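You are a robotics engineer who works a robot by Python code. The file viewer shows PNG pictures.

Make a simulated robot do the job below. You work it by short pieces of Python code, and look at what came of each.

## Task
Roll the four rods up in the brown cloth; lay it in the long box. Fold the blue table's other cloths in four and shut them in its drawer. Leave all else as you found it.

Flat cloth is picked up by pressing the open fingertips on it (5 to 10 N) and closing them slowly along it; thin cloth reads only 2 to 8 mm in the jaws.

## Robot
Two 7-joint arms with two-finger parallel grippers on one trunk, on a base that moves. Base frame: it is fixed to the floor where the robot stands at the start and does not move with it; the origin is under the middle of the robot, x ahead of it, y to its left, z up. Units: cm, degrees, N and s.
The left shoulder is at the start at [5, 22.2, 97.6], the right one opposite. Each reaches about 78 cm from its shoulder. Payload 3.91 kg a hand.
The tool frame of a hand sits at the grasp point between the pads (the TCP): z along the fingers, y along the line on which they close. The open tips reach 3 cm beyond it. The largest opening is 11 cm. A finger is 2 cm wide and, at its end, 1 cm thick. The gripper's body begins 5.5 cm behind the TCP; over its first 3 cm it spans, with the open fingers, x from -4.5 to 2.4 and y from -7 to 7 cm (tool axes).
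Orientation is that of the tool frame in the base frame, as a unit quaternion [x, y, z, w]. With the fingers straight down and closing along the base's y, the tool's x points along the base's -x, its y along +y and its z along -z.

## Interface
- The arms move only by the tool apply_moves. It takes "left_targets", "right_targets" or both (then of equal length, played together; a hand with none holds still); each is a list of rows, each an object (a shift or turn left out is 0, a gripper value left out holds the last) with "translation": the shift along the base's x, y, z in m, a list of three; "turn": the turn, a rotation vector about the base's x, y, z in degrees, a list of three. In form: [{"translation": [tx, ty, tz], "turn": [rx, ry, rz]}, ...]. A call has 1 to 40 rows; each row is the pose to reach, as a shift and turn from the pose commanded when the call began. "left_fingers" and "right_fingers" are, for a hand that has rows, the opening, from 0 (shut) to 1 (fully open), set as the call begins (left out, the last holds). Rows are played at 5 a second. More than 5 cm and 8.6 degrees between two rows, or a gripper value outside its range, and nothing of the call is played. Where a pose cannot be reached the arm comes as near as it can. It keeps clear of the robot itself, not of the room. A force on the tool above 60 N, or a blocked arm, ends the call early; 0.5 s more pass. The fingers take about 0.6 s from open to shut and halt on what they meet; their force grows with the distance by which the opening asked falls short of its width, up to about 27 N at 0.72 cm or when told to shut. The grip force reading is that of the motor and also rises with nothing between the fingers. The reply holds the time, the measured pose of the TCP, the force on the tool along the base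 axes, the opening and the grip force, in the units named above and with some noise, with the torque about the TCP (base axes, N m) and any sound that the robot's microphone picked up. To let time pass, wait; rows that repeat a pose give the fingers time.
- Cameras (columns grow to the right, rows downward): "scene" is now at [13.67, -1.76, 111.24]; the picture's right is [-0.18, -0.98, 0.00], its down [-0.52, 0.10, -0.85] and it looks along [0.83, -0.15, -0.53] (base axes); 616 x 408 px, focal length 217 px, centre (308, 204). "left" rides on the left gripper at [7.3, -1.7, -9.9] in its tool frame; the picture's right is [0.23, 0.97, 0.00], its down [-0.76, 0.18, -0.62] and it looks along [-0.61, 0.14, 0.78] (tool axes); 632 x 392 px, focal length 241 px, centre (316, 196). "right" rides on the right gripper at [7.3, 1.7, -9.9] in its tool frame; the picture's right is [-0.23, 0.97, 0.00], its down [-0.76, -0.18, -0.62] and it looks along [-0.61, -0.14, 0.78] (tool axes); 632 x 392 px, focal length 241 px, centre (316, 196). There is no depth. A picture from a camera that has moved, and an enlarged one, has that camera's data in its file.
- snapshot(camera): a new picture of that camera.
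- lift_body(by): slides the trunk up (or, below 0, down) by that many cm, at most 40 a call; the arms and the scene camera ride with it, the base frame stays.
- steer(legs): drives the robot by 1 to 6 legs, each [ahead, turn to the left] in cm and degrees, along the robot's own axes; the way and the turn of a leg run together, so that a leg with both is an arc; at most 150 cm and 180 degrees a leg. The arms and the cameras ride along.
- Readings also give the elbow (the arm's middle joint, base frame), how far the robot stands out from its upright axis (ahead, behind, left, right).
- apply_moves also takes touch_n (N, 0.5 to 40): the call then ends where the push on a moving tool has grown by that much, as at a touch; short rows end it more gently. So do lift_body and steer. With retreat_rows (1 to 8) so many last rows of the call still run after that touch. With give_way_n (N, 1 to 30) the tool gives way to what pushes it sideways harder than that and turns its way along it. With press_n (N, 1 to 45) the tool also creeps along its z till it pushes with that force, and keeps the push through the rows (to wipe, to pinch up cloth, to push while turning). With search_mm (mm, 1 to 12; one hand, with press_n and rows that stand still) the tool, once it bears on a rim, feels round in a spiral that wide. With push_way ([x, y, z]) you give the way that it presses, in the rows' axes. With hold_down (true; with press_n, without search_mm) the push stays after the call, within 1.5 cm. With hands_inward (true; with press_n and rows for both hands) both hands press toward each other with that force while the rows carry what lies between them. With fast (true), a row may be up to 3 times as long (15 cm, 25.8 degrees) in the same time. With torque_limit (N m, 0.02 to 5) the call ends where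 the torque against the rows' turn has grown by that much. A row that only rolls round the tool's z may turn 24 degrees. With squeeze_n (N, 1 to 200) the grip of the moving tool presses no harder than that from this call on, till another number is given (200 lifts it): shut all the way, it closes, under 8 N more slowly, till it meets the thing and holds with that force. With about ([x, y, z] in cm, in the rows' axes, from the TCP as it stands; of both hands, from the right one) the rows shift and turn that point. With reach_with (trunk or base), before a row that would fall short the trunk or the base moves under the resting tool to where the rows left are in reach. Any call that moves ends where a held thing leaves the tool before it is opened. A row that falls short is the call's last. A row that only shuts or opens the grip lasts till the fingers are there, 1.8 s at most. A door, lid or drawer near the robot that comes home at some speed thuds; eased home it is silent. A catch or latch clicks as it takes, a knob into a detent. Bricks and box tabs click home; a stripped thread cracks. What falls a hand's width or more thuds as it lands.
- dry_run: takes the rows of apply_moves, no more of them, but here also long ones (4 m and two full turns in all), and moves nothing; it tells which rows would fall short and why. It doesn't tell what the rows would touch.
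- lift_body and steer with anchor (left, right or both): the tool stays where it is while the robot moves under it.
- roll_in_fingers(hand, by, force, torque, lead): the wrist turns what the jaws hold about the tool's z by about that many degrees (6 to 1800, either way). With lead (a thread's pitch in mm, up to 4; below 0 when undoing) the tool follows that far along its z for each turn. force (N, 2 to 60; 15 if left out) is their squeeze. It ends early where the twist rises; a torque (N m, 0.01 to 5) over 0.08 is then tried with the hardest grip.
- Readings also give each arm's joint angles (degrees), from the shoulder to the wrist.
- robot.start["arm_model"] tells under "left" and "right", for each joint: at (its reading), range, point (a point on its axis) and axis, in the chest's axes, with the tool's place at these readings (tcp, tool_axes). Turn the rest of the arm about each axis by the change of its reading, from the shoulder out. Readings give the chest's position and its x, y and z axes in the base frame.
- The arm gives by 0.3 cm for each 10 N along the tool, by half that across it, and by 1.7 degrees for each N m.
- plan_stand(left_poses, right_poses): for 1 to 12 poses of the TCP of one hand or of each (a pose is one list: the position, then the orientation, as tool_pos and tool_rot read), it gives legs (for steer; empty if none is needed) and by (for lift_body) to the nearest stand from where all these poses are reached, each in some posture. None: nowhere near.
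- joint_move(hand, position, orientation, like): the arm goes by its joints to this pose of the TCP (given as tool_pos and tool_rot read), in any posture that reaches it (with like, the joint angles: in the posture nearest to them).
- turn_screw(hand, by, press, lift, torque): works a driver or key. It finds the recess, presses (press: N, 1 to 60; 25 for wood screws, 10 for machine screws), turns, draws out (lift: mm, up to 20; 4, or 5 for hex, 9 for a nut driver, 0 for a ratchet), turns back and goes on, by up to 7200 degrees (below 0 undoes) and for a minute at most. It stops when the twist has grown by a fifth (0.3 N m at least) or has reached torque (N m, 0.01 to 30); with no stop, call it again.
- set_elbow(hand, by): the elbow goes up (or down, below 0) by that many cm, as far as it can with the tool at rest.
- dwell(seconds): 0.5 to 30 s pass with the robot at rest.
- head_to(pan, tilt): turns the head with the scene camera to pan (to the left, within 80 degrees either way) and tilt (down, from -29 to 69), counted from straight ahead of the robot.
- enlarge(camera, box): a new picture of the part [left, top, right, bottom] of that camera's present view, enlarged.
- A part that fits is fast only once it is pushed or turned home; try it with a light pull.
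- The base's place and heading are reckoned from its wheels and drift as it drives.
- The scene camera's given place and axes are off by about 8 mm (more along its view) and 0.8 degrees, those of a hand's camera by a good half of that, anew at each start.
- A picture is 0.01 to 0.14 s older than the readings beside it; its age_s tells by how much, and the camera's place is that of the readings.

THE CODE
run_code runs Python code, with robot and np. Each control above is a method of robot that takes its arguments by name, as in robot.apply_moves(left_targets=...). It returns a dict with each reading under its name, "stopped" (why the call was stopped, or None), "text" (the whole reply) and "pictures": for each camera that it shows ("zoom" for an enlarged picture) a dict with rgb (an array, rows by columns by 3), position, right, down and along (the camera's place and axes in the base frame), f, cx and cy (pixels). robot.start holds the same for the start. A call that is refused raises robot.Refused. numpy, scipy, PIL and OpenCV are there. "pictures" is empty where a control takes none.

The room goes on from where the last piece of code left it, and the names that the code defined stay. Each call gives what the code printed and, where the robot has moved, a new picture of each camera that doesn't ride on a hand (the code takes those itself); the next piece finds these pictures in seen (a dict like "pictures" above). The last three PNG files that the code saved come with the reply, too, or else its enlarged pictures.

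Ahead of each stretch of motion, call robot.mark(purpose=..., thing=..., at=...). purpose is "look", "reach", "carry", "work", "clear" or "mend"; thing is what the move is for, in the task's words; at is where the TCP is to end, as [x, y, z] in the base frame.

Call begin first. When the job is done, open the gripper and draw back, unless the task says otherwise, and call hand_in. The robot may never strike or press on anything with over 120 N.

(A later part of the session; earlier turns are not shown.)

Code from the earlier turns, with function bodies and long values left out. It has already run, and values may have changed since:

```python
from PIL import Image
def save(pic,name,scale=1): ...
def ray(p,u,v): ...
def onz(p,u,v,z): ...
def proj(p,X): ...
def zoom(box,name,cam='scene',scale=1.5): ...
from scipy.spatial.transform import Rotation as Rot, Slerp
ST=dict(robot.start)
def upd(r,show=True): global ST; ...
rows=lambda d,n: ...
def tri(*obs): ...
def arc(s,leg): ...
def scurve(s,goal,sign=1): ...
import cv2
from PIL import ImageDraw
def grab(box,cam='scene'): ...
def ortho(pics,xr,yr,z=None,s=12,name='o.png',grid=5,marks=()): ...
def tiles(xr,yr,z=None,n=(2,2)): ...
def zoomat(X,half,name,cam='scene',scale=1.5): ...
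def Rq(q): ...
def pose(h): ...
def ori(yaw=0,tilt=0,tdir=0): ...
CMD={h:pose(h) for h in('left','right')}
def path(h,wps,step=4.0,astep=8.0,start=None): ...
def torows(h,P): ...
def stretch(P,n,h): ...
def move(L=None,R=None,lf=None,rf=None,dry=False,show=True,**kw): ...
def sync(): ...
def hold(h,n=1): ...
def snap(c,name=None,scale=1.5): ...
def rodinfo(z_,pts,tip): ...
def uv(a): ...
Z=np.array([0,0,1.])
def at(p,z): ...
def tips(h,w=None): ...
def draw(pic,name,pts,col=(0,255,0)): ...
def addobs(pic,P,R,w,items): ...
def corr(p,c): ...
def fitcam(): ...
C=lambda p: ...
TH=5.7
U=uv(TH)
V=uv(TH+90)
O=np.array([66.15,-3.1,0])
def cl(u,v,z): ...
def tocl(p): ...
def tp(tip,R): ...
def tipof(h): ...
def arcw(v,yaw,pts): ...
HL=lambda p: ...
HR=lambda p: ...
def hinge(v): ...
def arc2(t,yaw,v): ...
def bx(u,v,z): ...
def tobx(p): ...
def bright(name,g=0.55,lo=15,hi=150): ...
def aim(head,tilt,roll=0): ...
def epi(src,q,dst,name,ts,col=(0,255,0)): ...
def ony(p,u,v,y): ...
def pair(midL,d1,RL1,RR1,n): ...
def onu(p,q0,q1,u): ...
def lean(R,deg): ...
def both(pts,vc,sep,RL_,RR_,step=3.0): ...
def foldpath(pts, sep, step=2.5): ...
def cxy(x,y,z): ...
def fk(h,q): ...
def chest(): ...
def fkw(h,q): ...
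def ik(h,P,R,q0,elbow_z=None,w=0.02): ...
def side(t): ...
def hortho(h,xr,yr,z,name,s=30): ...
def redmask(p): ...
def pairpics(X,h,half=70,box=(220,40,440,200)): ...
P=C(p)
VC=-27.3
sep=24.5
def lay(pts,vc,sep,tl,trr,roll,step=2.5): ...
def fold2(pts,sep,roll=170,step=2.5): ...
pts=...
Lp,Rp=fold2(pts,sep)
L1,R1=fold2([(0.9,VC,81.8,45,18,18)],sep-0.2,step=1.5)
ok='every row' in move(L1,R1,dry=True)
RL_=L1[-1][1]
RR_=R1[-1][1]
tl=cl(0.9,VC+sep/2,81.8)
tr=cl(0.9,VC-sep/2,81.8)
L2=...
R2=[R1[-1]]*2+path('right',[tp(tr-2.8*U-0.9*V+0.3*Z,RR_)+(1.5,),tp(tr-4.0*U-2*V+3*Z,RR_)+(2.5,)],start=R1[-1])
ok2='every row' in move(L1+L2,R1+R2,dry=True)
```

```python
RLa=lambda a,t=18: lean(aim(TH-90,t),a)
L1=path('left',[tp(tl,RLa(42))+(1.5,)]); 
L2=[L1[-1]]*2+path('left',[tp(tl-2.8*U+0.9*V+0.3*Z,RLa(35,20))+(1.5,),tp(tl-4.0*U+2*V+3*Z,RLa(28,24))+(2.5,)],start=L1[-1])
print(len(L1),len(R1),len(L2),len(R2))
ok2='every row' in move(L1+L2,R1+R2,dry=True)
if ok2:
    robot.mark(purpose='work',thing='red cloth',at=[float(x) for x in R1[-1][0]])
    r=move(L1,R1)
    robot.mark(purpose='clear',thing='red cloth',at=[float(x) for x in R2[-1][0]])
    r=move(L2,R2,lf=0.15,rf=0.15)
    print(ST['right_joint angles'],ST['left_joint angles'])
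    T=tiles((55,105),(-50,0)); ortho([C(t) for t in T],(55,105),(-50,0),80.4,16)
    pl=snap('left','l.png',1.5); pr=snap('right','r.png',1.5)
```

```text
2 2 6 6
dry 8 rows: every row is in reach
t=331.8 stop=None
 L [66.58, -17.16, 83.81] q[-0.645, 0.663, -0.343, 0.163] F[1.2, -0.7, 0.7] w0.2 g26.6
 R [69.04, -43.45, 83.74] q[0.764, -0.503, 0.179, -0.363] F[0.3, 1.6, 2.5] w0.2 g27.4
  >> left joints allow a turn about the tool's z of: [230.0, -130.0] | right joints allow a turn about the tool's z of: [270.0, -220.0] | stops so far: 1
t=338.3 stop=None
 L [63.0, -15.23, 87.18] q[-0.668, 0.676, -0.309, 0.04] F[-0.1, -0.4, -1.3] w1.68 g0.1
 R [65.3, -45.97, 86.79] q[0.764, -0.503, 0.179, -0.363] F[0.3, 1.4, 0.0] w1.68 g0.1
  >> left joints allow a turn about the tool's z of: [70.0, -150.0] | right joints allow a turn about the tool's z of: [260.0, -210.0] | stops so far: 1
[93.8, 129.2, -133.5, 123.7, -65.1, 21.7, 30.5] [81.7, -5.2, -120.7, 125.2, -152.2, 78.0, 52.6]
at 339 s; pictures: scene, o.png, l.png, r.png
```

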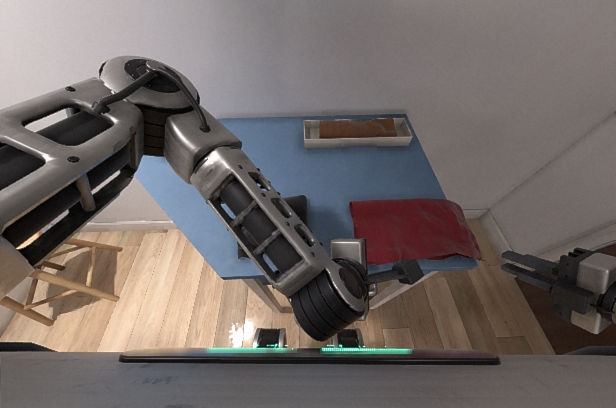

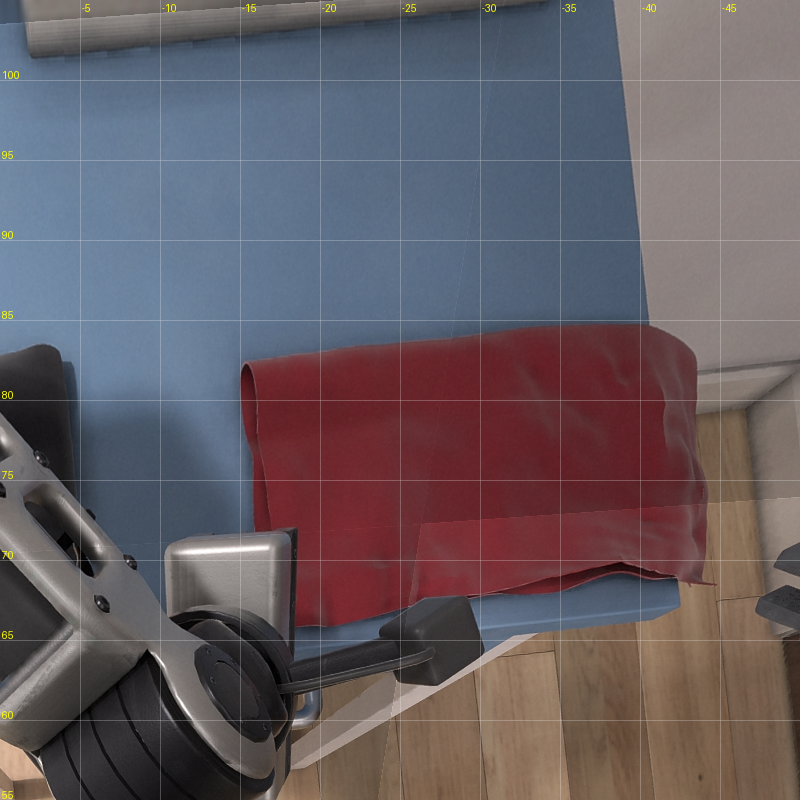

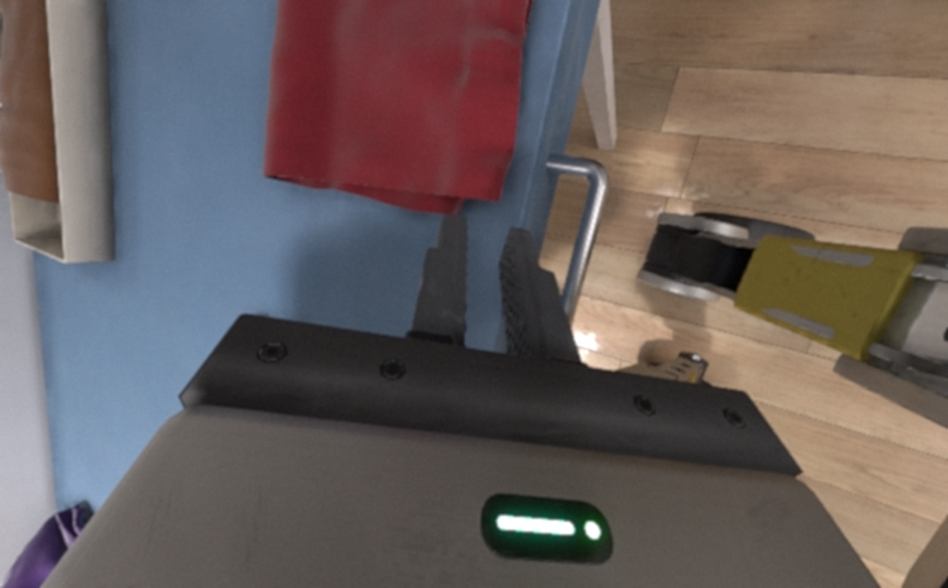

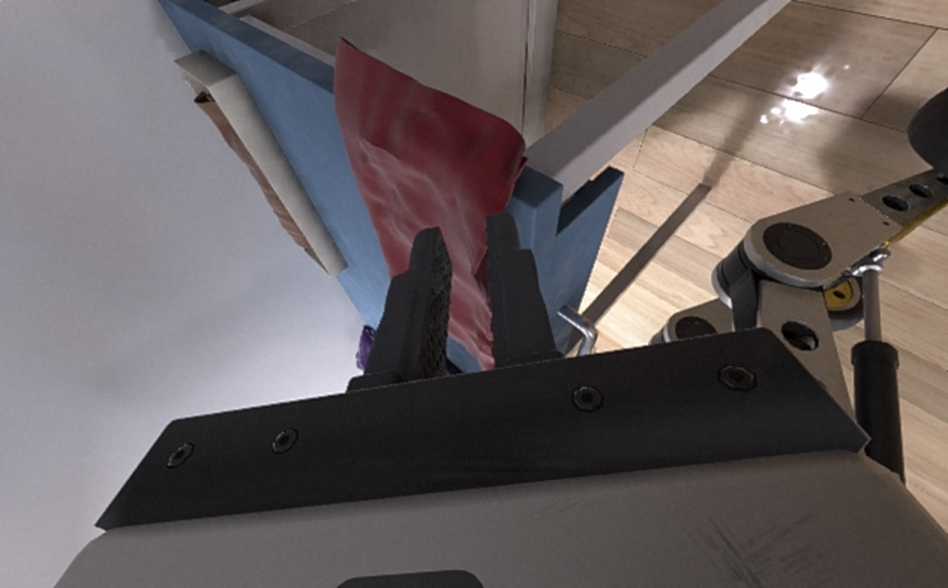

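```python
def orthocl(pics,ur,vr,z,s=14,name='o.png',grid=5,marks=()):
    H=int((ur[1]-ur[0])*s);W=int((vr[1]-vr[0])*s)
    Uu=ur[1]-(np.arange(H)+.5)/s;Vv=vr[1]-(np.arange(W)+.5)/s
    Pp=O[None,None]+Uu[:,None,None]*U+Vv[None,:,None]*V; Pp=Pp.copy(); Pp[...,2]=z
    out=np.zeros((H,W,3),np.uint8)
    for p in pics:
        uv_=proj(p,Pp).astype(np.float32); im=np.asarray(p['rgb']).astype(np.uint8)
        k=im.shape[1]/(2*p['cx']) if abs(im.shape[1]/(2*p['cx'])-0.5)<0.02 or abs(im.shape[1]/(2*p['cx'])-1/1.5)<0.01 else 1
        uv_=uv_*k-0.5
        ok=(uv_[...,0]>=0)&(uv_[...,0]<=im.shape[1]-1)&(uv_[...,1]>=0)&(uv_[...,1]<=im.shape[0]-1)&(((Pp-p['position'])@p['along'])>0)
        w=cv2.remap(im,uv_[...,0],uv_[...,1],cv2.INTER_CUBIC); out[ok]=w[ok]
    I=Image.fromarray(out);D=ImageDraw.Draw(I,'RGBA')
    for x in np.arange(np.ceil(ur[0]/grid)*grid,ur[1],grid):
        v=(ur[1]-x)*s;D.line([(0,v),(W,v)],fill=(255,255,255,60));D.text((2,v-11),f'{x:g}',fill=(255,255,0,255))
    for y in np.arange(np.ceil(vr[0]/grid)*grid,vr[1],grid):
        u=(vr[1]-y)*s;D.line([(u,0),(u,H)],fill=(255,255,255,60));D.text((u+2,2),f'{y:g}',fill=(255,255,0,255))
    I.save(name); return out
print(O, P['rgb'].shape,P['cx'])
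orthocl([P],(-15,55),(-15,60),80.5,13,'o1.png')
orthocl([C(t) for t in T],(-12,25),(-48,-8),80.4,20,'o2.png')
zr=zoom([170,0,420,200],'zr.png','right',1.5)
S=C(snap('scene'))
for q in [(487,215),(508,270),(616,230),(560,395)]: print(onz(S,*q,0).round(1))
```

```text
[66.15 -3.1   0.  ] (408, 616, 3) 616.0
[ 133.4 -122.5    0. ]
[  95.8 -120.5    0. ]
[ 127.6 -201.9   -0. ]
[  40.2 -119.4    0. ]
at 339 s; pictures: o1.png, o2.png, zr.png
```

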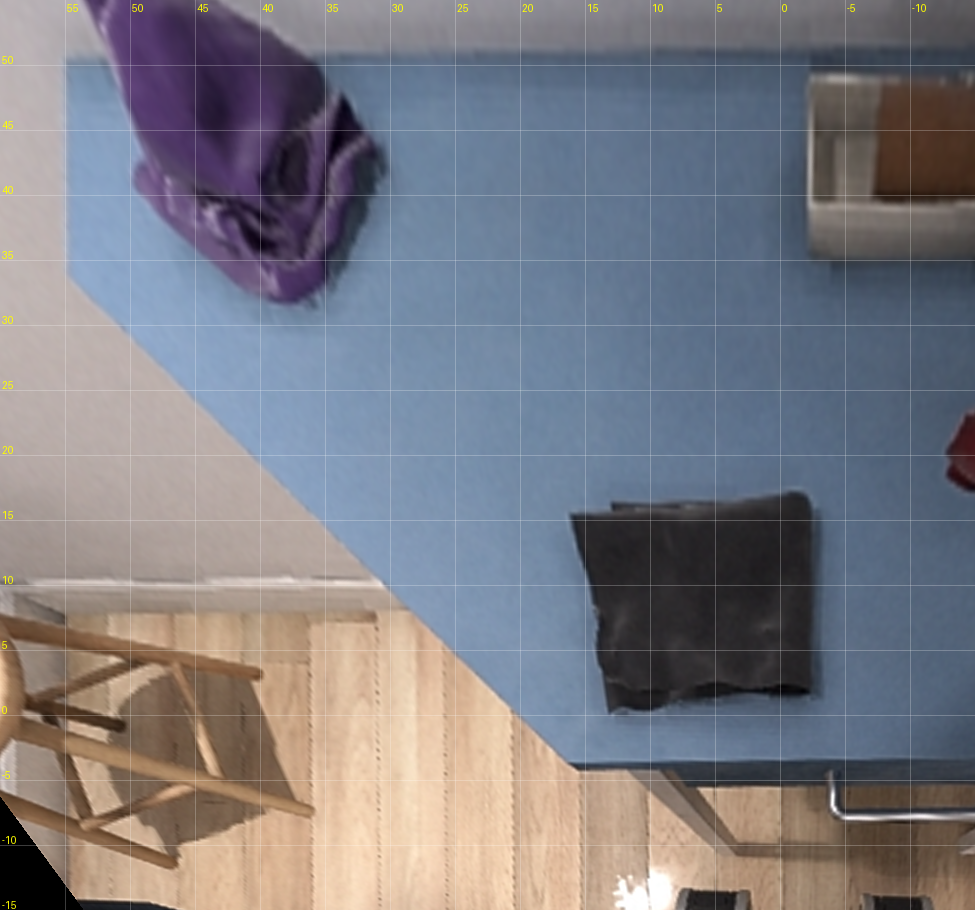

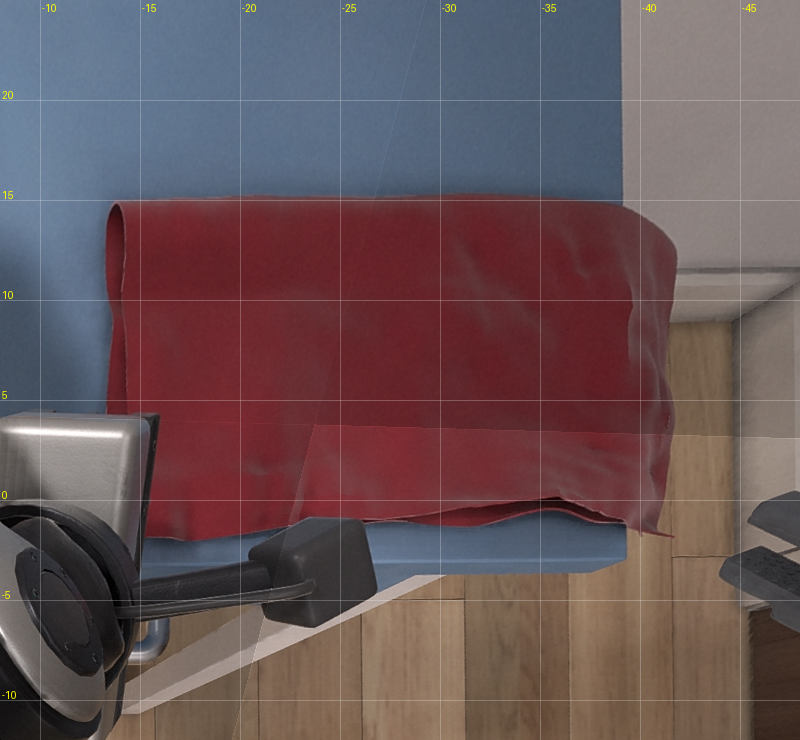

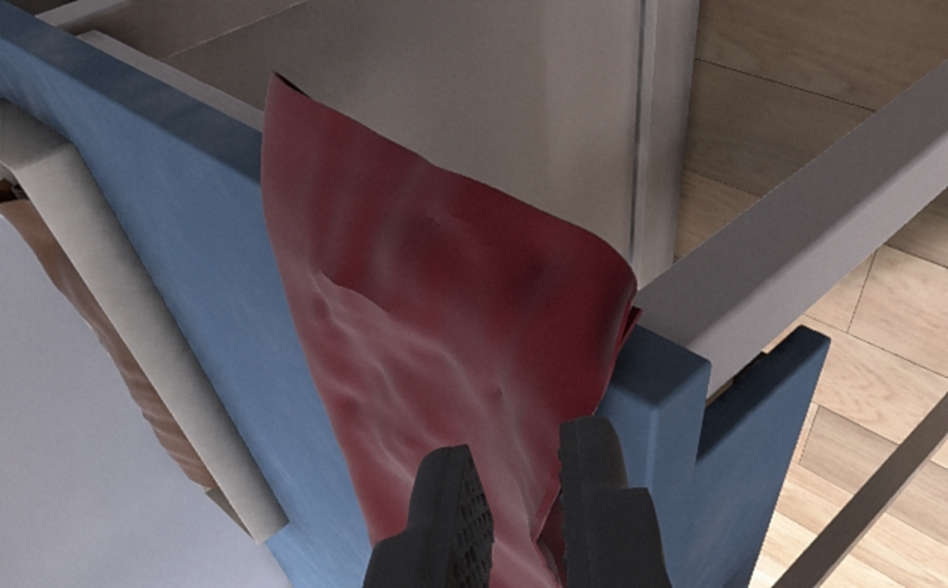

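```python
H=HR(zr)
print('table corner',tocl(onz(H,655,408,80)),'edge',tocl(onz(H,258,182,80)),tocl(onz(H,100,92,80)))
def onv(p,a,b,v):
    o,d=ray(p,a,b); return o+d*(v-(o-O)@V)/(d@V)
for q in [(275,72),(330,105),(430,162),(520,205),(590,235),(635,280),(640,310)]:
    print(q,[tocl(onv(H,*q,v)) for v in(-41.5,-42.5,-43.5)])
z1=zoomat(np.array([77,-43,79]),45,'z1.png')
print(tocl(H['position']), tocl(tipof('right')))
```

```text
table corner [ -2.78 -39.83  80.  ] edge [ 15.69 -39.47  80.  ] [ 28.41 -39.23  80.  ]
(275, 72) [array([ 17.92, -41.5 ,  76.85]), array([ 15.4 , -42.5 ,  78.15]), array([ 12.88, -43.5 ,  79.45])]
(330, 105) [array([ 14.07, -41.5 ,  77.18]), array([ 11.9 , -42.5 ,  78.45]), array([  9.72, -43.5 ,  79.72])]
(430, 162) [array([  8.35, -41.5 ,  77.54]), array([  6.68, -42.5 ,  78.78]), array([  5.01, -43.5 ,  80.02])]
(520, 205) [array([  4.41, -41.5 ,  77.5 ]), array([  3.09, -42.5 ,  78.75]), array([  1.77, -43.5 ,  79.99])]
(590, 235) [array([  1.82, -41.5 ,  77.35]), array([  0.73, -42.5 ,  78.61]), array([ -0.36, -43.5 ,  79.86])]
(635, 280) [array([ -0.43, -41.5 ,  78.14]), array([ -1.32, -42.5 ,  79.33]), array([ -2.21, -43.5 ,  80.51])]
(640, 310) [array([ -1.32, -41.5 ,  79.02]), array([ -2.13, -42.5 ,  80.12]), array([ -2.94, -43.5 ,  81.23])]
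[-10.47 -52.77  91.5 ] [ -3.09 -41.65  84.77]
at 339 s; pictures: z1.png
```

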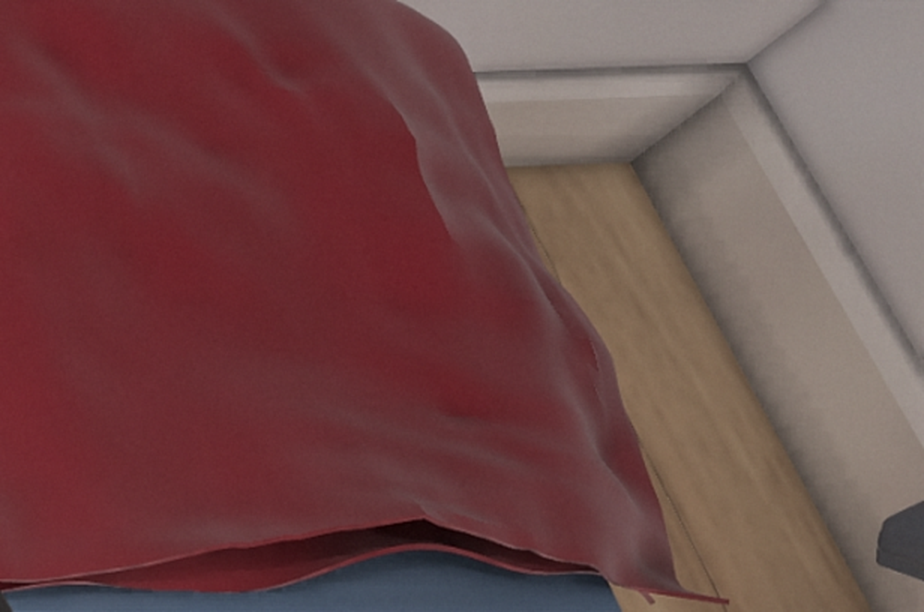

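```python
sync()
# diagonal edge from the picture
a=tocl(onz(P,445,556,80)); b=tocl(onz(P,236,309,80)); print(a,b)
dd=(b-a)[:2]/np.linalg.norm((b-a)[:2]); nn=np.array([-dd[1],dd[0]]); nn=nn if nn[1]>0 else -nn; print(dd,nn,np.degrees(np.arctan2(nn[1],nn[0])))
c0=np.array([8.6,5.8]); cE=a[:2]+dd*12-nn*5.0; print(cE)
for y0 in (180,135,90):
    A=path('left',[tp(cl(2,-5,89),lean(ori(TH+90+(y0-90)*0.45),8))+(4,),tp(cl(*c0,84),ori(TH+y0))+(4,),tp(cl(*c0,81.6),ori(TH+y0))+(2,)])
    B=path('left',[tp(cl(11,11,80.7),ori(TH+y0-70))+(2,),tp(cl(*(cE-nn*5),80.7),ori(TH+y0-135))+(2,),tp(cl(*cE,80.7),ori(TH+y0-135))+(2,)],start=A[-1])
    print(y0,len(A),len(B)); move(A+B,dry=True)
```

```text
[-3.73 16.06 80.  ] [34.58 55.21 80.  ]
[0.69939758 0.71473284] [-0.71473284  0.69939758] 135.62130865356175
[ 8.2364351 21.1398062]
180 16 21
dry 37 rows: every row is in reach
135 11 21
dry 32 rows: every row is in reach
90 10 21
dry 31 rows: every row is in reach
at 339 s; pictures: scene
```

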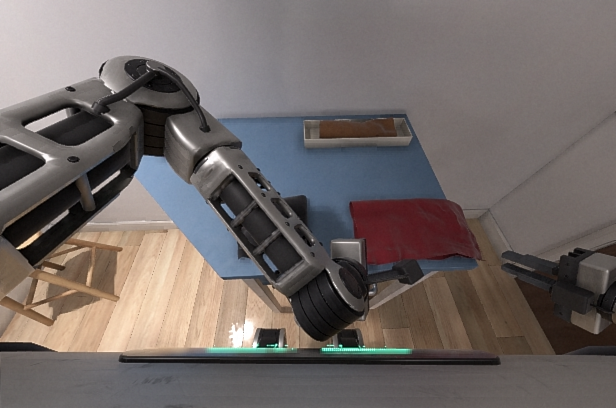

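```python
def side2(t,phi): 
    R0=side(0); 
    R0=lean(R0,phi)
    return Rot.from_rotvec(U*np.radians(t))*R0
UG=6.8; VE=-39.85
for phi in (0,12):
    RA=path('right',[tp(cl(-1,-47,86),Rot.from_rotvec((side2(60,phi)*CMD['right'][1].inv()).as_rotvec()*0.45)*CMD['right'][1])+(3,),tp(cl(UG,-47.5,81),side2(64,phi))+(3,)])
    RB=path('right',[tp(cl(UG,VE,80.3),side2(64,phi))+(2.5,)],start=RA[-1])
    arc=[(0.8,83,50),(3.0,86.5,35),(6.8,89.4,20),(11.6,90.4,4),(16.5,89.3,-10),(20.5,86.5,-22),(23,83.5,-32)]
    RC=path('right',[tp(cl(UG,VE+dv,z),side2(t,phi))+(3,) for dv,z,t in arc],start=RB[-1])
    print(phi,len(RA),len(RB),len(RC)); move(None,RA+RB+RC,dry=True)
```

```text
0 9 4 14
dry 27 rows: right hand would fall short: row 9 (row 9: the arm is stretched; short by 0.7 cm and 2.0 degrees; another posture of the arm reaches the last pose; with reach_with the robot looks for a place from which the rows are in reach)
12 9 4 14
dry 27 rows: every row is in reach
at 339 s; pictures: scene
```

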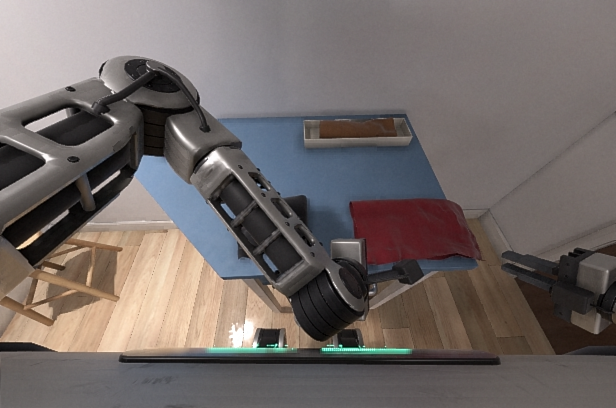

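```python
y0=135
A=path('left',[tp(cl(2,-5,88),lean(ori(TH+112),8))+(4,),tp(cl(*c0,84),ori(TH+y0))+(4,),tp(cl(*c0,81.0),ori(TH+y0))+(1.5,)])
robot.mark(purpose='reach',thing='black cloth',at=[float(x) for x in A[-1][0]])
if 'every row' in move(A,RA,dry=True):
    r=move(A,RA,lf=0.75,rf=0.65)
    print(ST['right_joint angles'],ST['left_joint angles'])
    pl=snap('left','l.png',1.5); pr=snap('right','r.png',1.5)
```

```text
dry 12 rows: every row is in reach
t=341.6 stop=None
 L [74.1, 3.58, 83.96] q[0.941, -0.338, -0.001, 0.001] F[-0.1, 0.9, 0.3] w8.24 g0.0
 R [77.22, -52.38, 82.31] q[0.845, -0.015, 0.062, -0.532] F[0.7, -0.6, 0.3] w7.16 g0.1
  >> left joints allow a turn about the tool's z of: [210.0, -140.0] | right joints allow a turn about the tool's z of: [230.0, -120.0] | stops so far: 1
[61.2, 61.3, -131.1, 34.0, 15.8, 94.7, -59.4] [80.4, 29.6, -108.3, 109.0, -106.0, 71.3, 40.1]
at 342 s; pictures: scene, l.png, r.png
```

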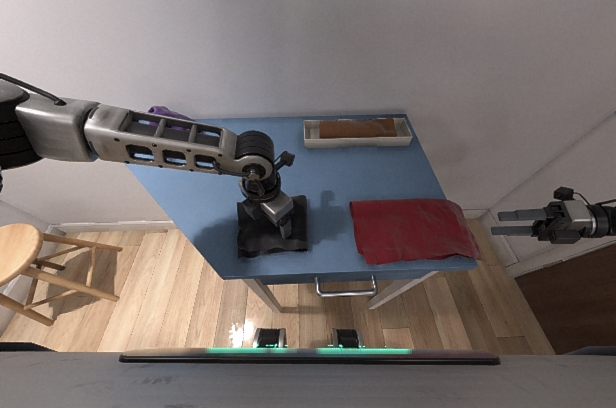

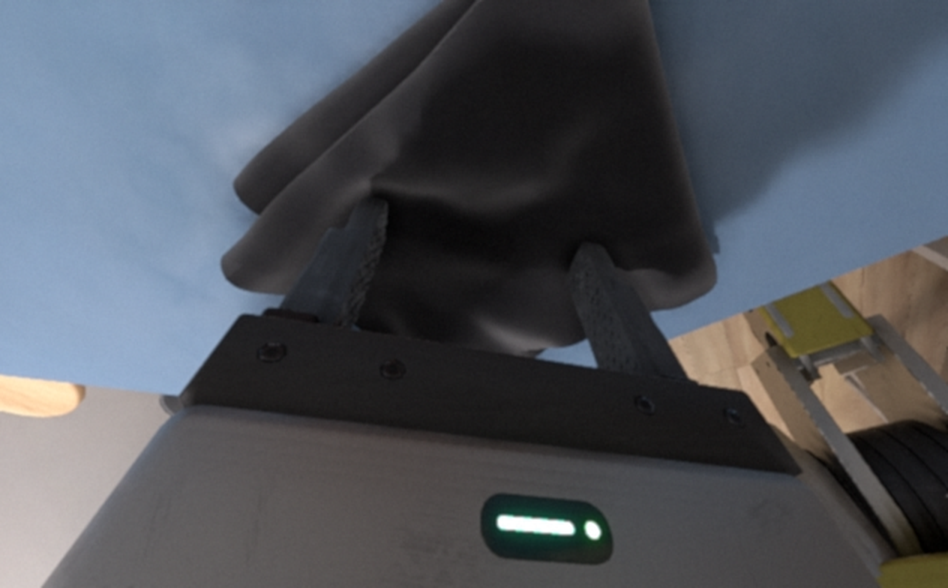

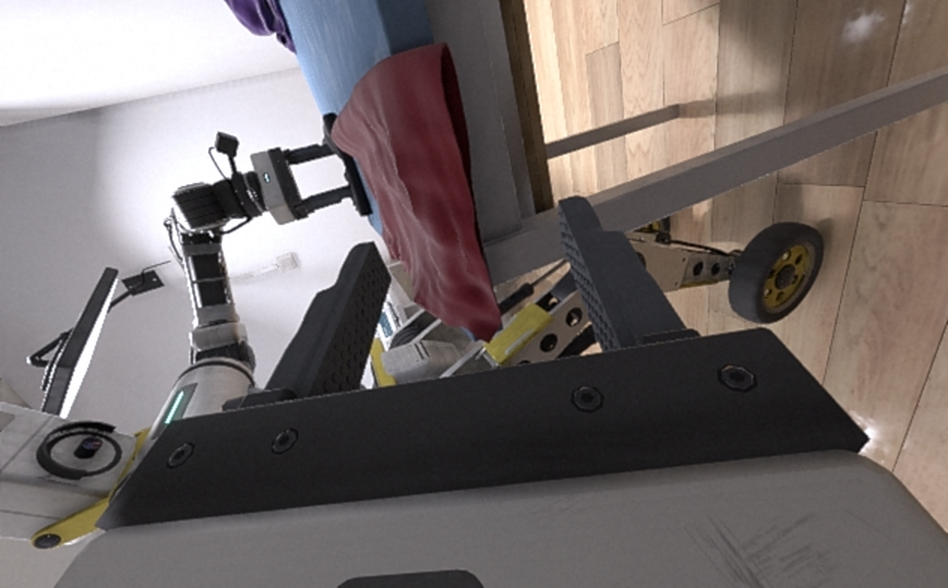

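```python
zt=tipof('left')[2]; CMD['left']=(np.array([*CMD['left'][0][:2],CMD['left'][0][2]]),CMD['left'][1])
B=hold('left',2)+path('left',[tp(cl(11,11,81.0),ori(TH+y0-70))+(2,),tp(cl(*(cE-nn*5),81.0),ori(TH+y0-135))+(2,),tp(cl(*(cE-nn*0.3),81.0),ori(TH+y0-135))+(2,)])
robot.mark(purpose='carry',thing='black cloth',at=[float(x) for x in B[-1][0]])
if 'every row' in move(B,dry=True):
    r=move(B,press_n=4)
    print(tocl(tipof('left')),ST['left_joint angles'])
    pl=snap('left','l.png',1.5)
    T=tiles((55,100),(0,45)); orthocl([C(t) for t in T],(-8,30),(0,42),80.8,20)
```

```text
dry 23 rows: every row is in reach
t=346.7 stop=None
 L [72.51, 18.54, 83.4] q[-0.046, 0.999, -0.002, 0.004] F[2.7, -0.2, 4.6] w8.24 g0.0
 R [77.23, -52.4, 82.29] q[0.845, -0.015, 0.061, -0.532] F[0.6, 0.0, 0.0] w7.16 g0.0
  >> left joints allow a turn about the tool's z of: [60.0, -290.0] | stops so far: 1
[ 8.5  20.89 80.4 ] [89.3, 55.2, -121.7, 116.4, -106.3, 61.4, -112.9]
at 347 s; pictures: scene, l.png, o.png
```

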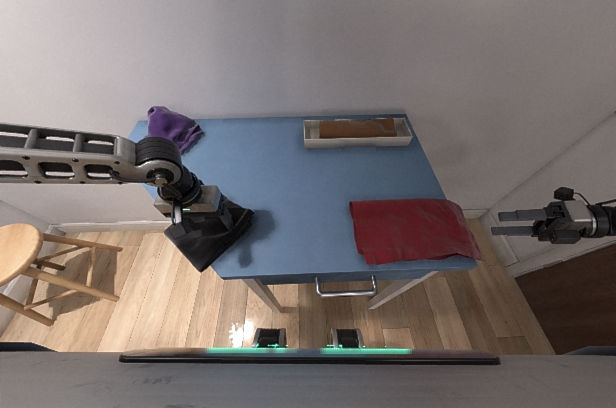

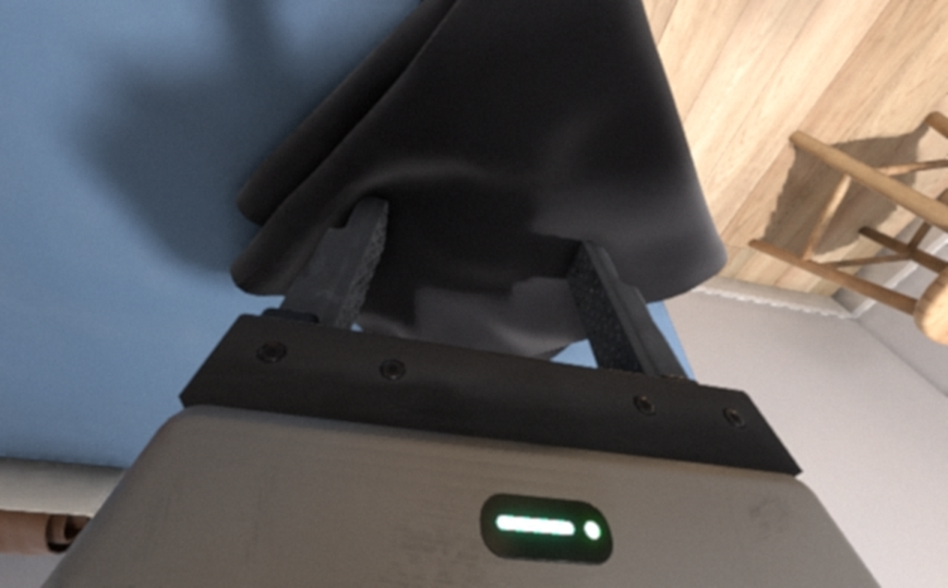

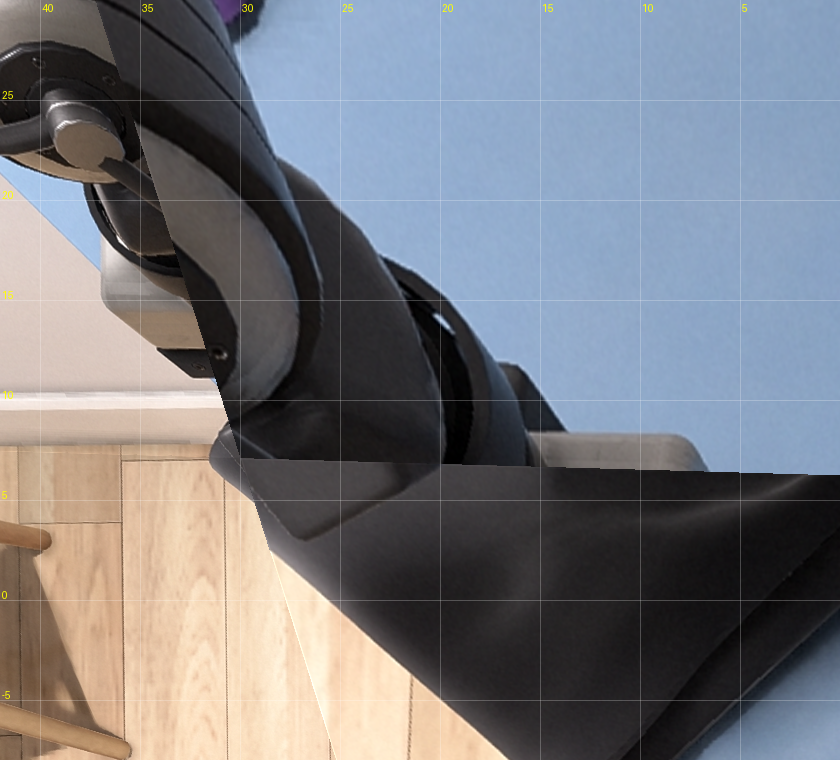

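```python
def orthocl(pics,ur,vr,z,s=14,name='o.png',grid=5,k=1):
    H=int((ur[1]-ur[0])*s);W=int((vr[1]-vr[0])*s)
    Uu=ur[1]-(np.arange(H)+.5)/s;Vv=vr[1]-(np.arange(W)+.5)/s
    Pp=O[None,None]+Uu[:,None,None]*U+Vv[None,:,None]*V; Pp=Pp.copy(); Pp[...,2]=z
    out=np.zeros((H,W,3),np.uint8)
    for p in pics:
        uv_=proj(p,Pp).astype(np.float32)/k-0.5; im=np.asarray(p['rgb']).astype(np.uint8)
        ok=(uv_[...,0]>=0)&(uv_[...,0]<=im.shape[1]-1)&(uv_[...,1]>=0)&(uv_[...,1]<=im.shape[0]-1)&(((Pp-p['position'])@p['along'])>0)
        w=cv2.remap(im,uv_[...,0],uv_[...,1],cv2.INTER_CUBIC); out[ok]=w[ok]
    I=Image.fromarray(out);D=ImageDraw.Draw(I,'RGBA')
    for x in np.arange(np.ceil(ur[0]/grid)*grid,ur[1],grid):
        v=(ur[1]-x)*s;D.line([(0,v),(W,v)],fill=(255,255,255,60));D.text((2,v-11),f'{x:g}',fill=(255,255,0,255))
    for y in np.arange(np.ceil(vr[0]/grid)*grid,vr[1],grid):
        u=(vr[1]-y)*s;D.line([(u,0),(u,H)],fill=(255,255,255,60));D.text((u+2,2),f'{y:g}',fill=(255,255,0,255))
    I.save(name); return out
orthocl([C(t) for t in T],(-8,30),(0,42),80.8,18)
H=HR(pr)
for q in [(450,50),(468,130),(472,200),(487,260),(500,320)]: print(q,tocl(onv(H,*q,-42.5)))
zp=zoom([122,92,222,160],'zp.png')
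zr=zoom([190,0,420,240],'zr.png','right',1.3)
```

```text
(450, 50) [ 14.07 -42.5   78.12]
(468, 130) [ 10.61 -42.5   78.07]
(472, 200) [  7.23 -42.5   78.69]
(487, 260) [  3.66 -42.5   78.61]
(500, 320) [ -0.46 -42.5   78.64]
at 347 s; pictures: o.png, zp.png, zr.png
```

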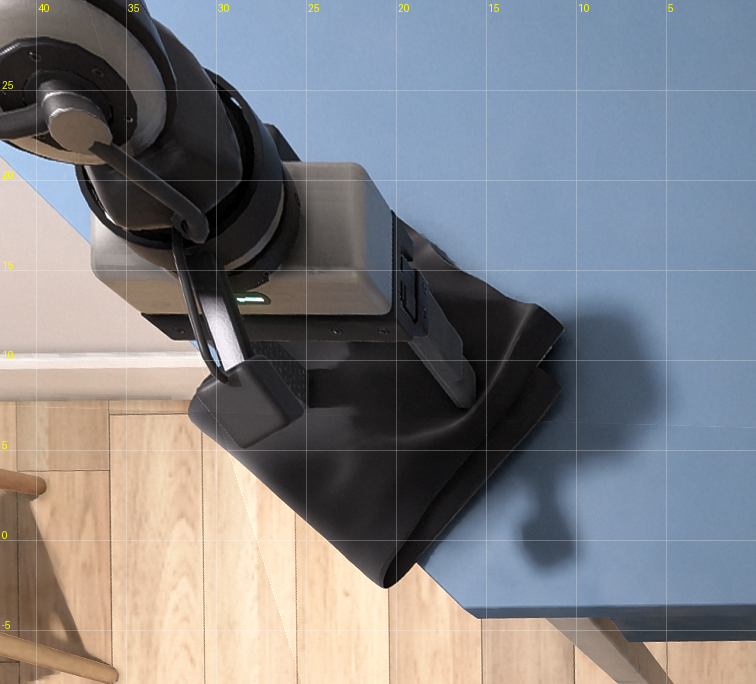

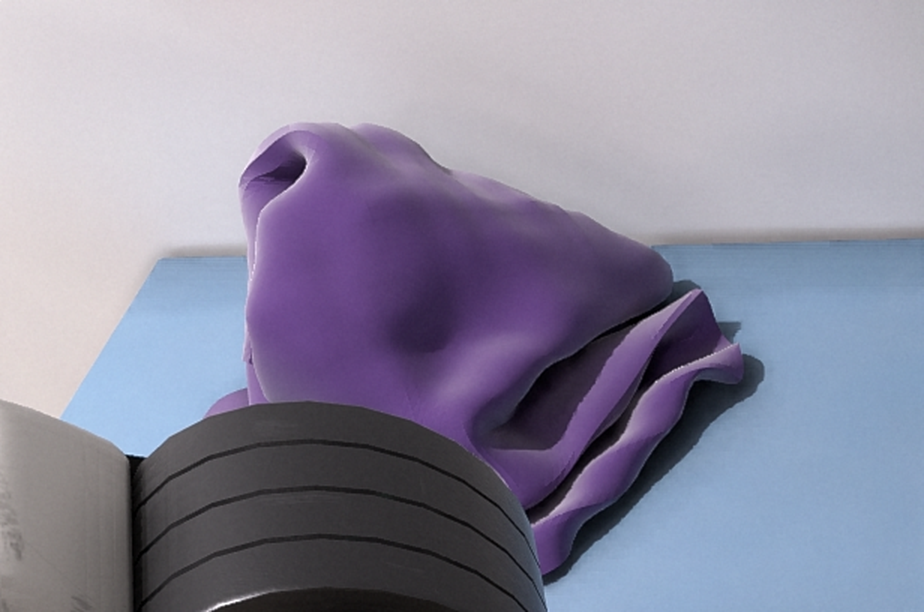

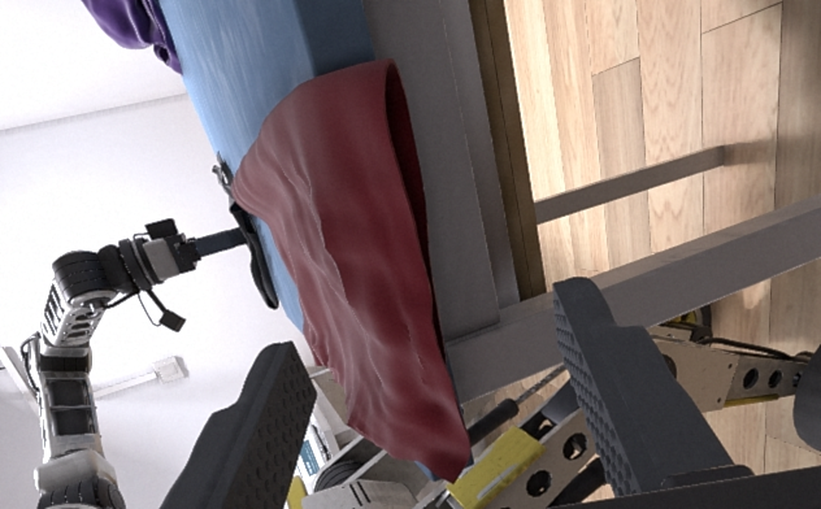

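```python
sync()
t0=tipof('left'); R0=CMD['left'][1]; nW=nn[0]*U+nn[1]*V
RP=aim(TH+38,35)
LA=path('left',[tp(t0+0.6*nW,R0)+(1,),tp(t0+0.6*nW+4.5*Z,R0)+(2.5,),tp(cl(14,22,91),Rot.from_rotvec(np.radians(8)*np.array([0.5,-0.86,0]))*ori(TH+70))+(4,),tp(cl(23,25,95),Rot.from_rotvec(np.radians(22)*np.array([0.64,-0.77,0]))*ori(TH+150))+(4,),tp(cl(30,29,96),RP)+(4,)],astep=8.4)
RB=path('right',[tp(cl(UG,-44,80.3),side2(64,12))+(2.5,),tp(cl(UG,VE,80.3),side2(64,12))+(1.5,)])
RB=RB+[RB[-1]]*(len(LA)-len(RB))
print(len(LA))
robot.mark(purpose='reach',thing='red cloth',at=[float(x) for x in RB[-1][0]])
if 'every row' in move(LA,RB,dry=True):
    r=move(LA,RB)
    print(ST['right_joint angles'],ST['left_joint angles'])
    pl=snap('left','l.png',1.5); pr=snap('right','r.png',1.5)
```

```text
31
dry 31 rows: left hand would fall short: row 26, 27, 28, 29, 30, 31 (row 26: joint 7 at its end (1 is at the shoulder); short by 0.4 cm and 148.0 degrees; another posture of the arm reaches the last pose; with reach_with the robot looks for a place from which the rows are in reach)
at 347 s; pictures: scene
```

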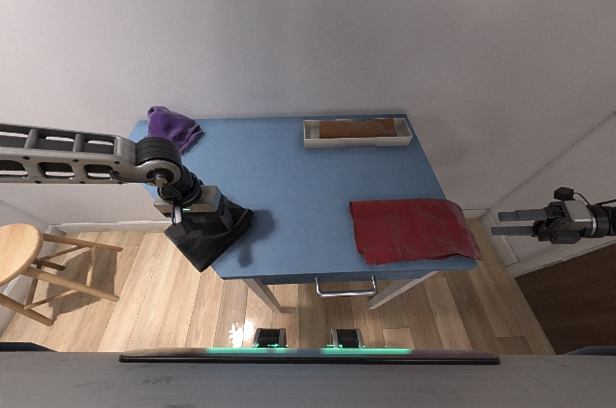

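```python
print(tocl(tipof('left')),tocl(tipof('right')),ST['t'])
def tilted(yaw,tilt,head):
    h=np.radians(head); return Rot.from_rotvec(np.radians(tilt)*np.array([np.sin(h),-np.cos(h),0]))*ori(yaw)
print(tilted(TH+218,35,TH+38).as_quat(),aim(TH+38,35).as_quat())
for yw in (128,160,180):
    RP=tilted(TH+yw,35,TH+38)
    LA=path('left',[tp(t0+0.6*nW,R0)+(1,),tp(t0+0.6*nW+4.5*Z,R0)+(2.5,),tp(cl(14,22,91),tilted(TH+yw*0.33,8,TH+38))+(4,),tp(cl(23,25,95),tilted(TH+yw*0.7,22,TH+38))+(4,),tp(cl(30,29,96),RP)+(4,)],astep=8.4)
    print(yw,len(LA)); move(LA,dry=True)
```

```text
[ 8.5  20.89 80.4 ] [  6.75 -47.52  81.01] 346.7
[-0.88520325 -0.35495242 -0.27910351  0.11191607] [-0.88520325 -0.35495242 -0.27910351  0.11191607]
128 20
dry 20 rows: every row is in reach
160 24
dry 24 rows: every row is in reach
180 27
dry 27 rows: left hand would fall short: row 27 (row 27: joint 7 at its end (1 is at the shoulder); short by 0.5 cm and 158.0 degrees; another posture of the arm reaches the last pose; with reach_with the robot looks for a place from which the rows are in reach)
at 347 s; pictures: scene
```

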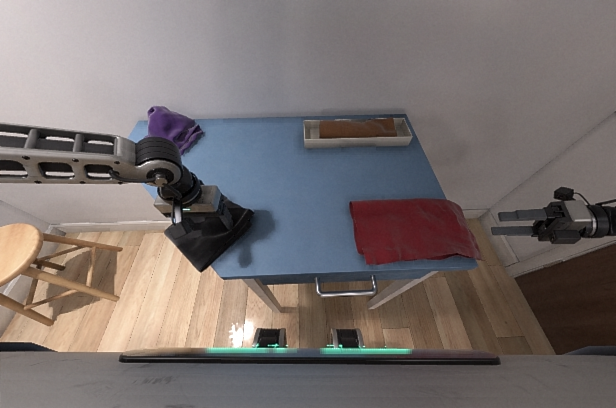

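```python
yw=128; RP=tilted(TH+yw,35,TH+38)
LA=path('left',[tp(t0+0.6*nW,R0)+(1,),tp(t0+0.6*nW+4.5*Z,R0)+(2.5,),tp(cl(14,22,91),tilted(TH+yw*0.33,8,TH+38))+(4,),tp(cl(23,25,95),tilted(TH+yw*0.7,22,TH+38))+(4,),tp(cl(30,30,96),RP)+(4,)],astep=8.4)
RB=path('right',[tp(cl(UG,-44,80.3),side2(64,12))+(1.0,),tp(cl(UG,VE,80.3),side2(64,12))+(0.7,)])
RB=[CMD['right']]*(len(LA)-len(RB))+RB
robot.mark(purpose='reach',thing='red cloth',at=[float(x) for x in RB[-1][0]])
if 'every row' in move(LA,RB,dry=True):
    r=move(LA,RB)
    print(ST['right_joint angles'],ST['left_joint angles'])
    pl=snap('left','l.png',1.5); pr=snap('right','r.png',1.5)
```

```text
dry 20 rows: every row is in reach
t=351.2 stop=None
 L [91.78, 28.54, 98.2] q[0.879, -0.371, 0.124, -0.272] F[1.2, 1.3, 1.2] w8.24 g0.1
 R [76.63, -44.75, 81.6] q[0.845, -0.015, 0.062, -0.531] F[-0.6, 0.4, -0.5] w7.16 g0.2
  >> left joints allow a turn about the tool's z of: [180.0, -180.0] | right joints allow a turn about the tool's z of: [230.0, -120.0] | stops so far: 1
[66.7, 70.0, -124.1, 62.8, 4.7, 73.3, -56.4] [97.9, 49.7, -108.4, 95.3, -121.7, 75.7, 3.3]
at 351 s; pictures: scene, l.png, r.png
```

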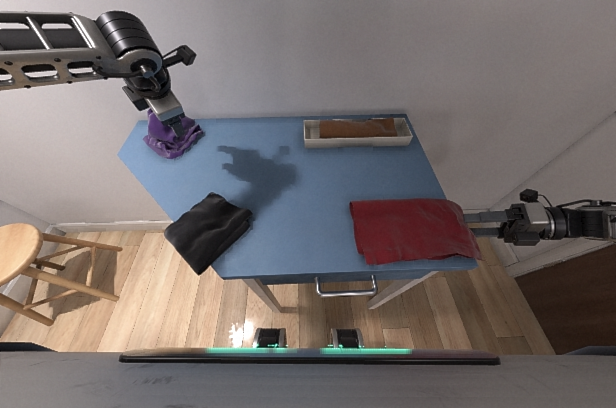

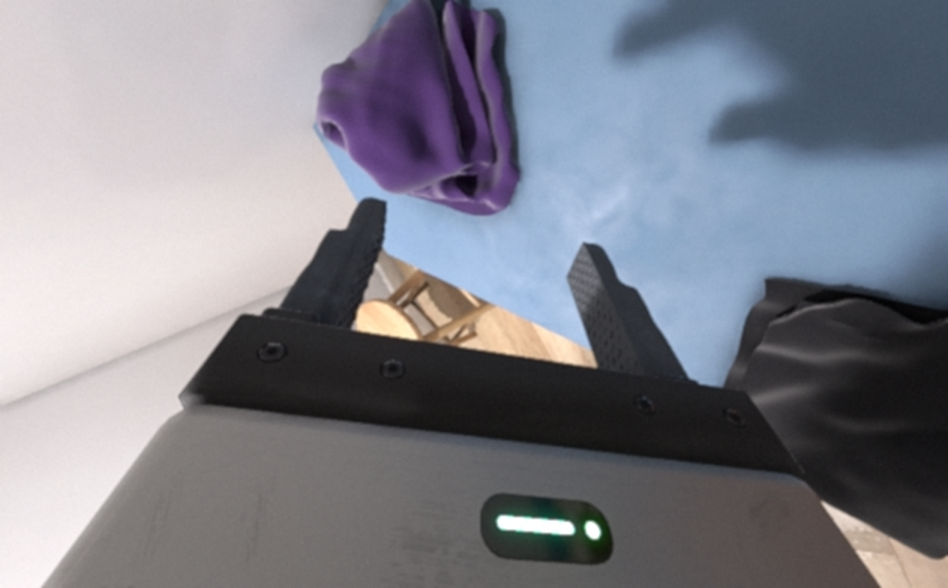

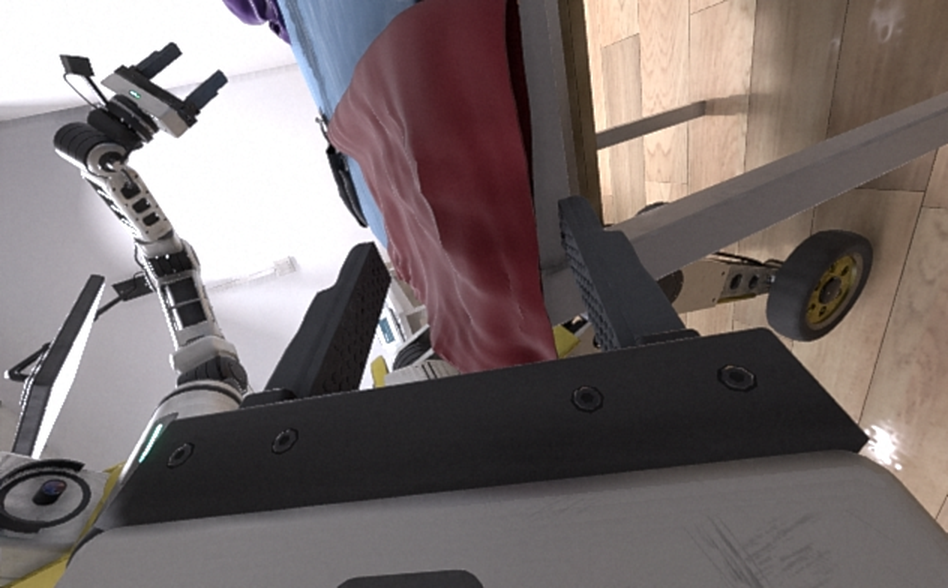

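```python
robot.mark(purpose='reach',thing='red cloth',at=[float(x) for x in CMD['right'][0]])
r=move(None,hold('right',1),rf=0.0)
zr=zoom([200,30,420,210],'zr.png','right',1.4)
z1=zoomat(np.array([77,-38,80]),60,'z1.png')
```

```text
t=352.0 stop=None
 L [91.72, 28.55, 98.18] q[0.878, -0.373, 0.123, -0.273] F[1.3, 1.4, 1.2] w8.24 g0.0
 R [76.62, -44.72, 81.61] q[0.845, -0.015, 0.062, -0.531] F[-0.3, 1.3, 1.2] w1.08 g27.1
  >> right joints allow a turn about the tool's z of: [230.0, -120.0] | stops so far: 1
at 352 s; pictures: scene, zr.png, z1.png
```

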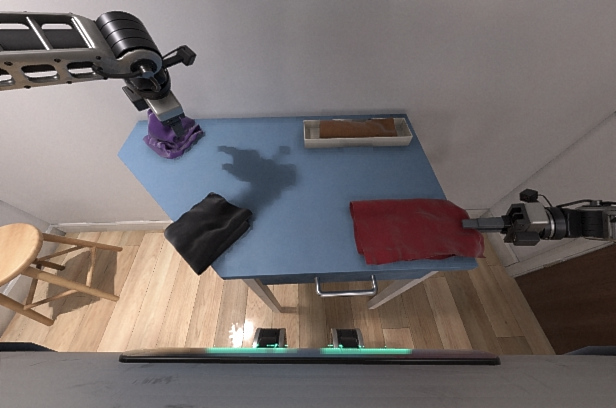

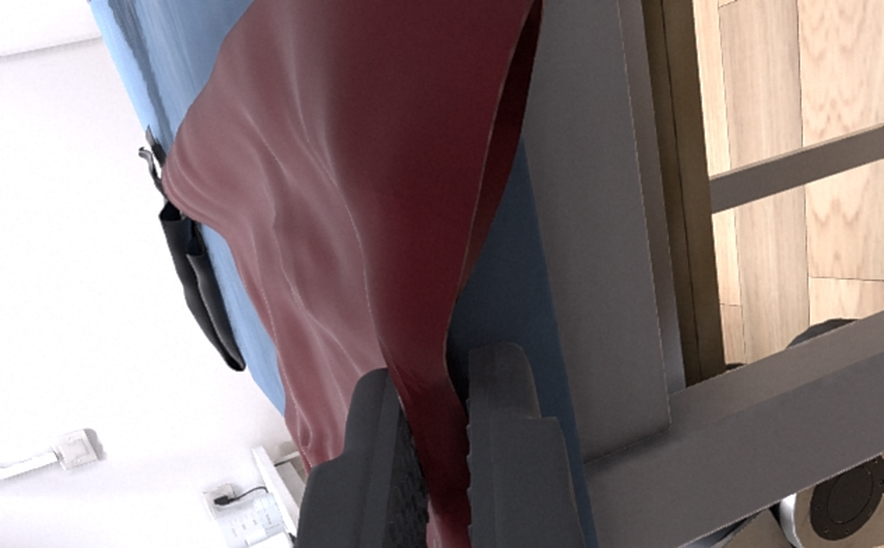

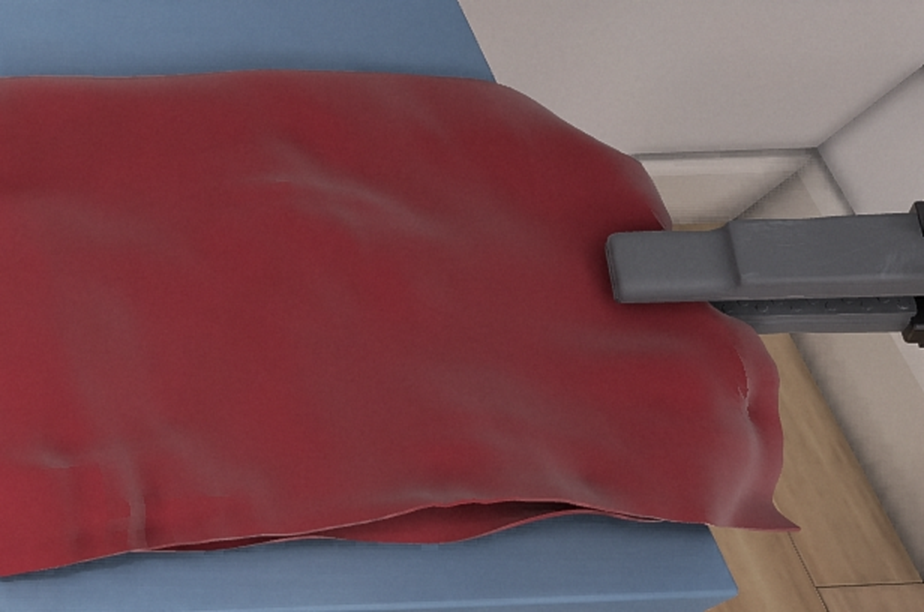

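```python
r=robot.snapshot(camera='right'); print({k:r[k] for k in r if 'width' in k or k=='t'})
zr=zoom([265,120,365,245],'zr.png','right',1.6)
z1=zoomat(np.array([77,-44,80]),28,'z1.png')
```

```text
{}
at 352 s; pictures: zr.png, z1.png
```

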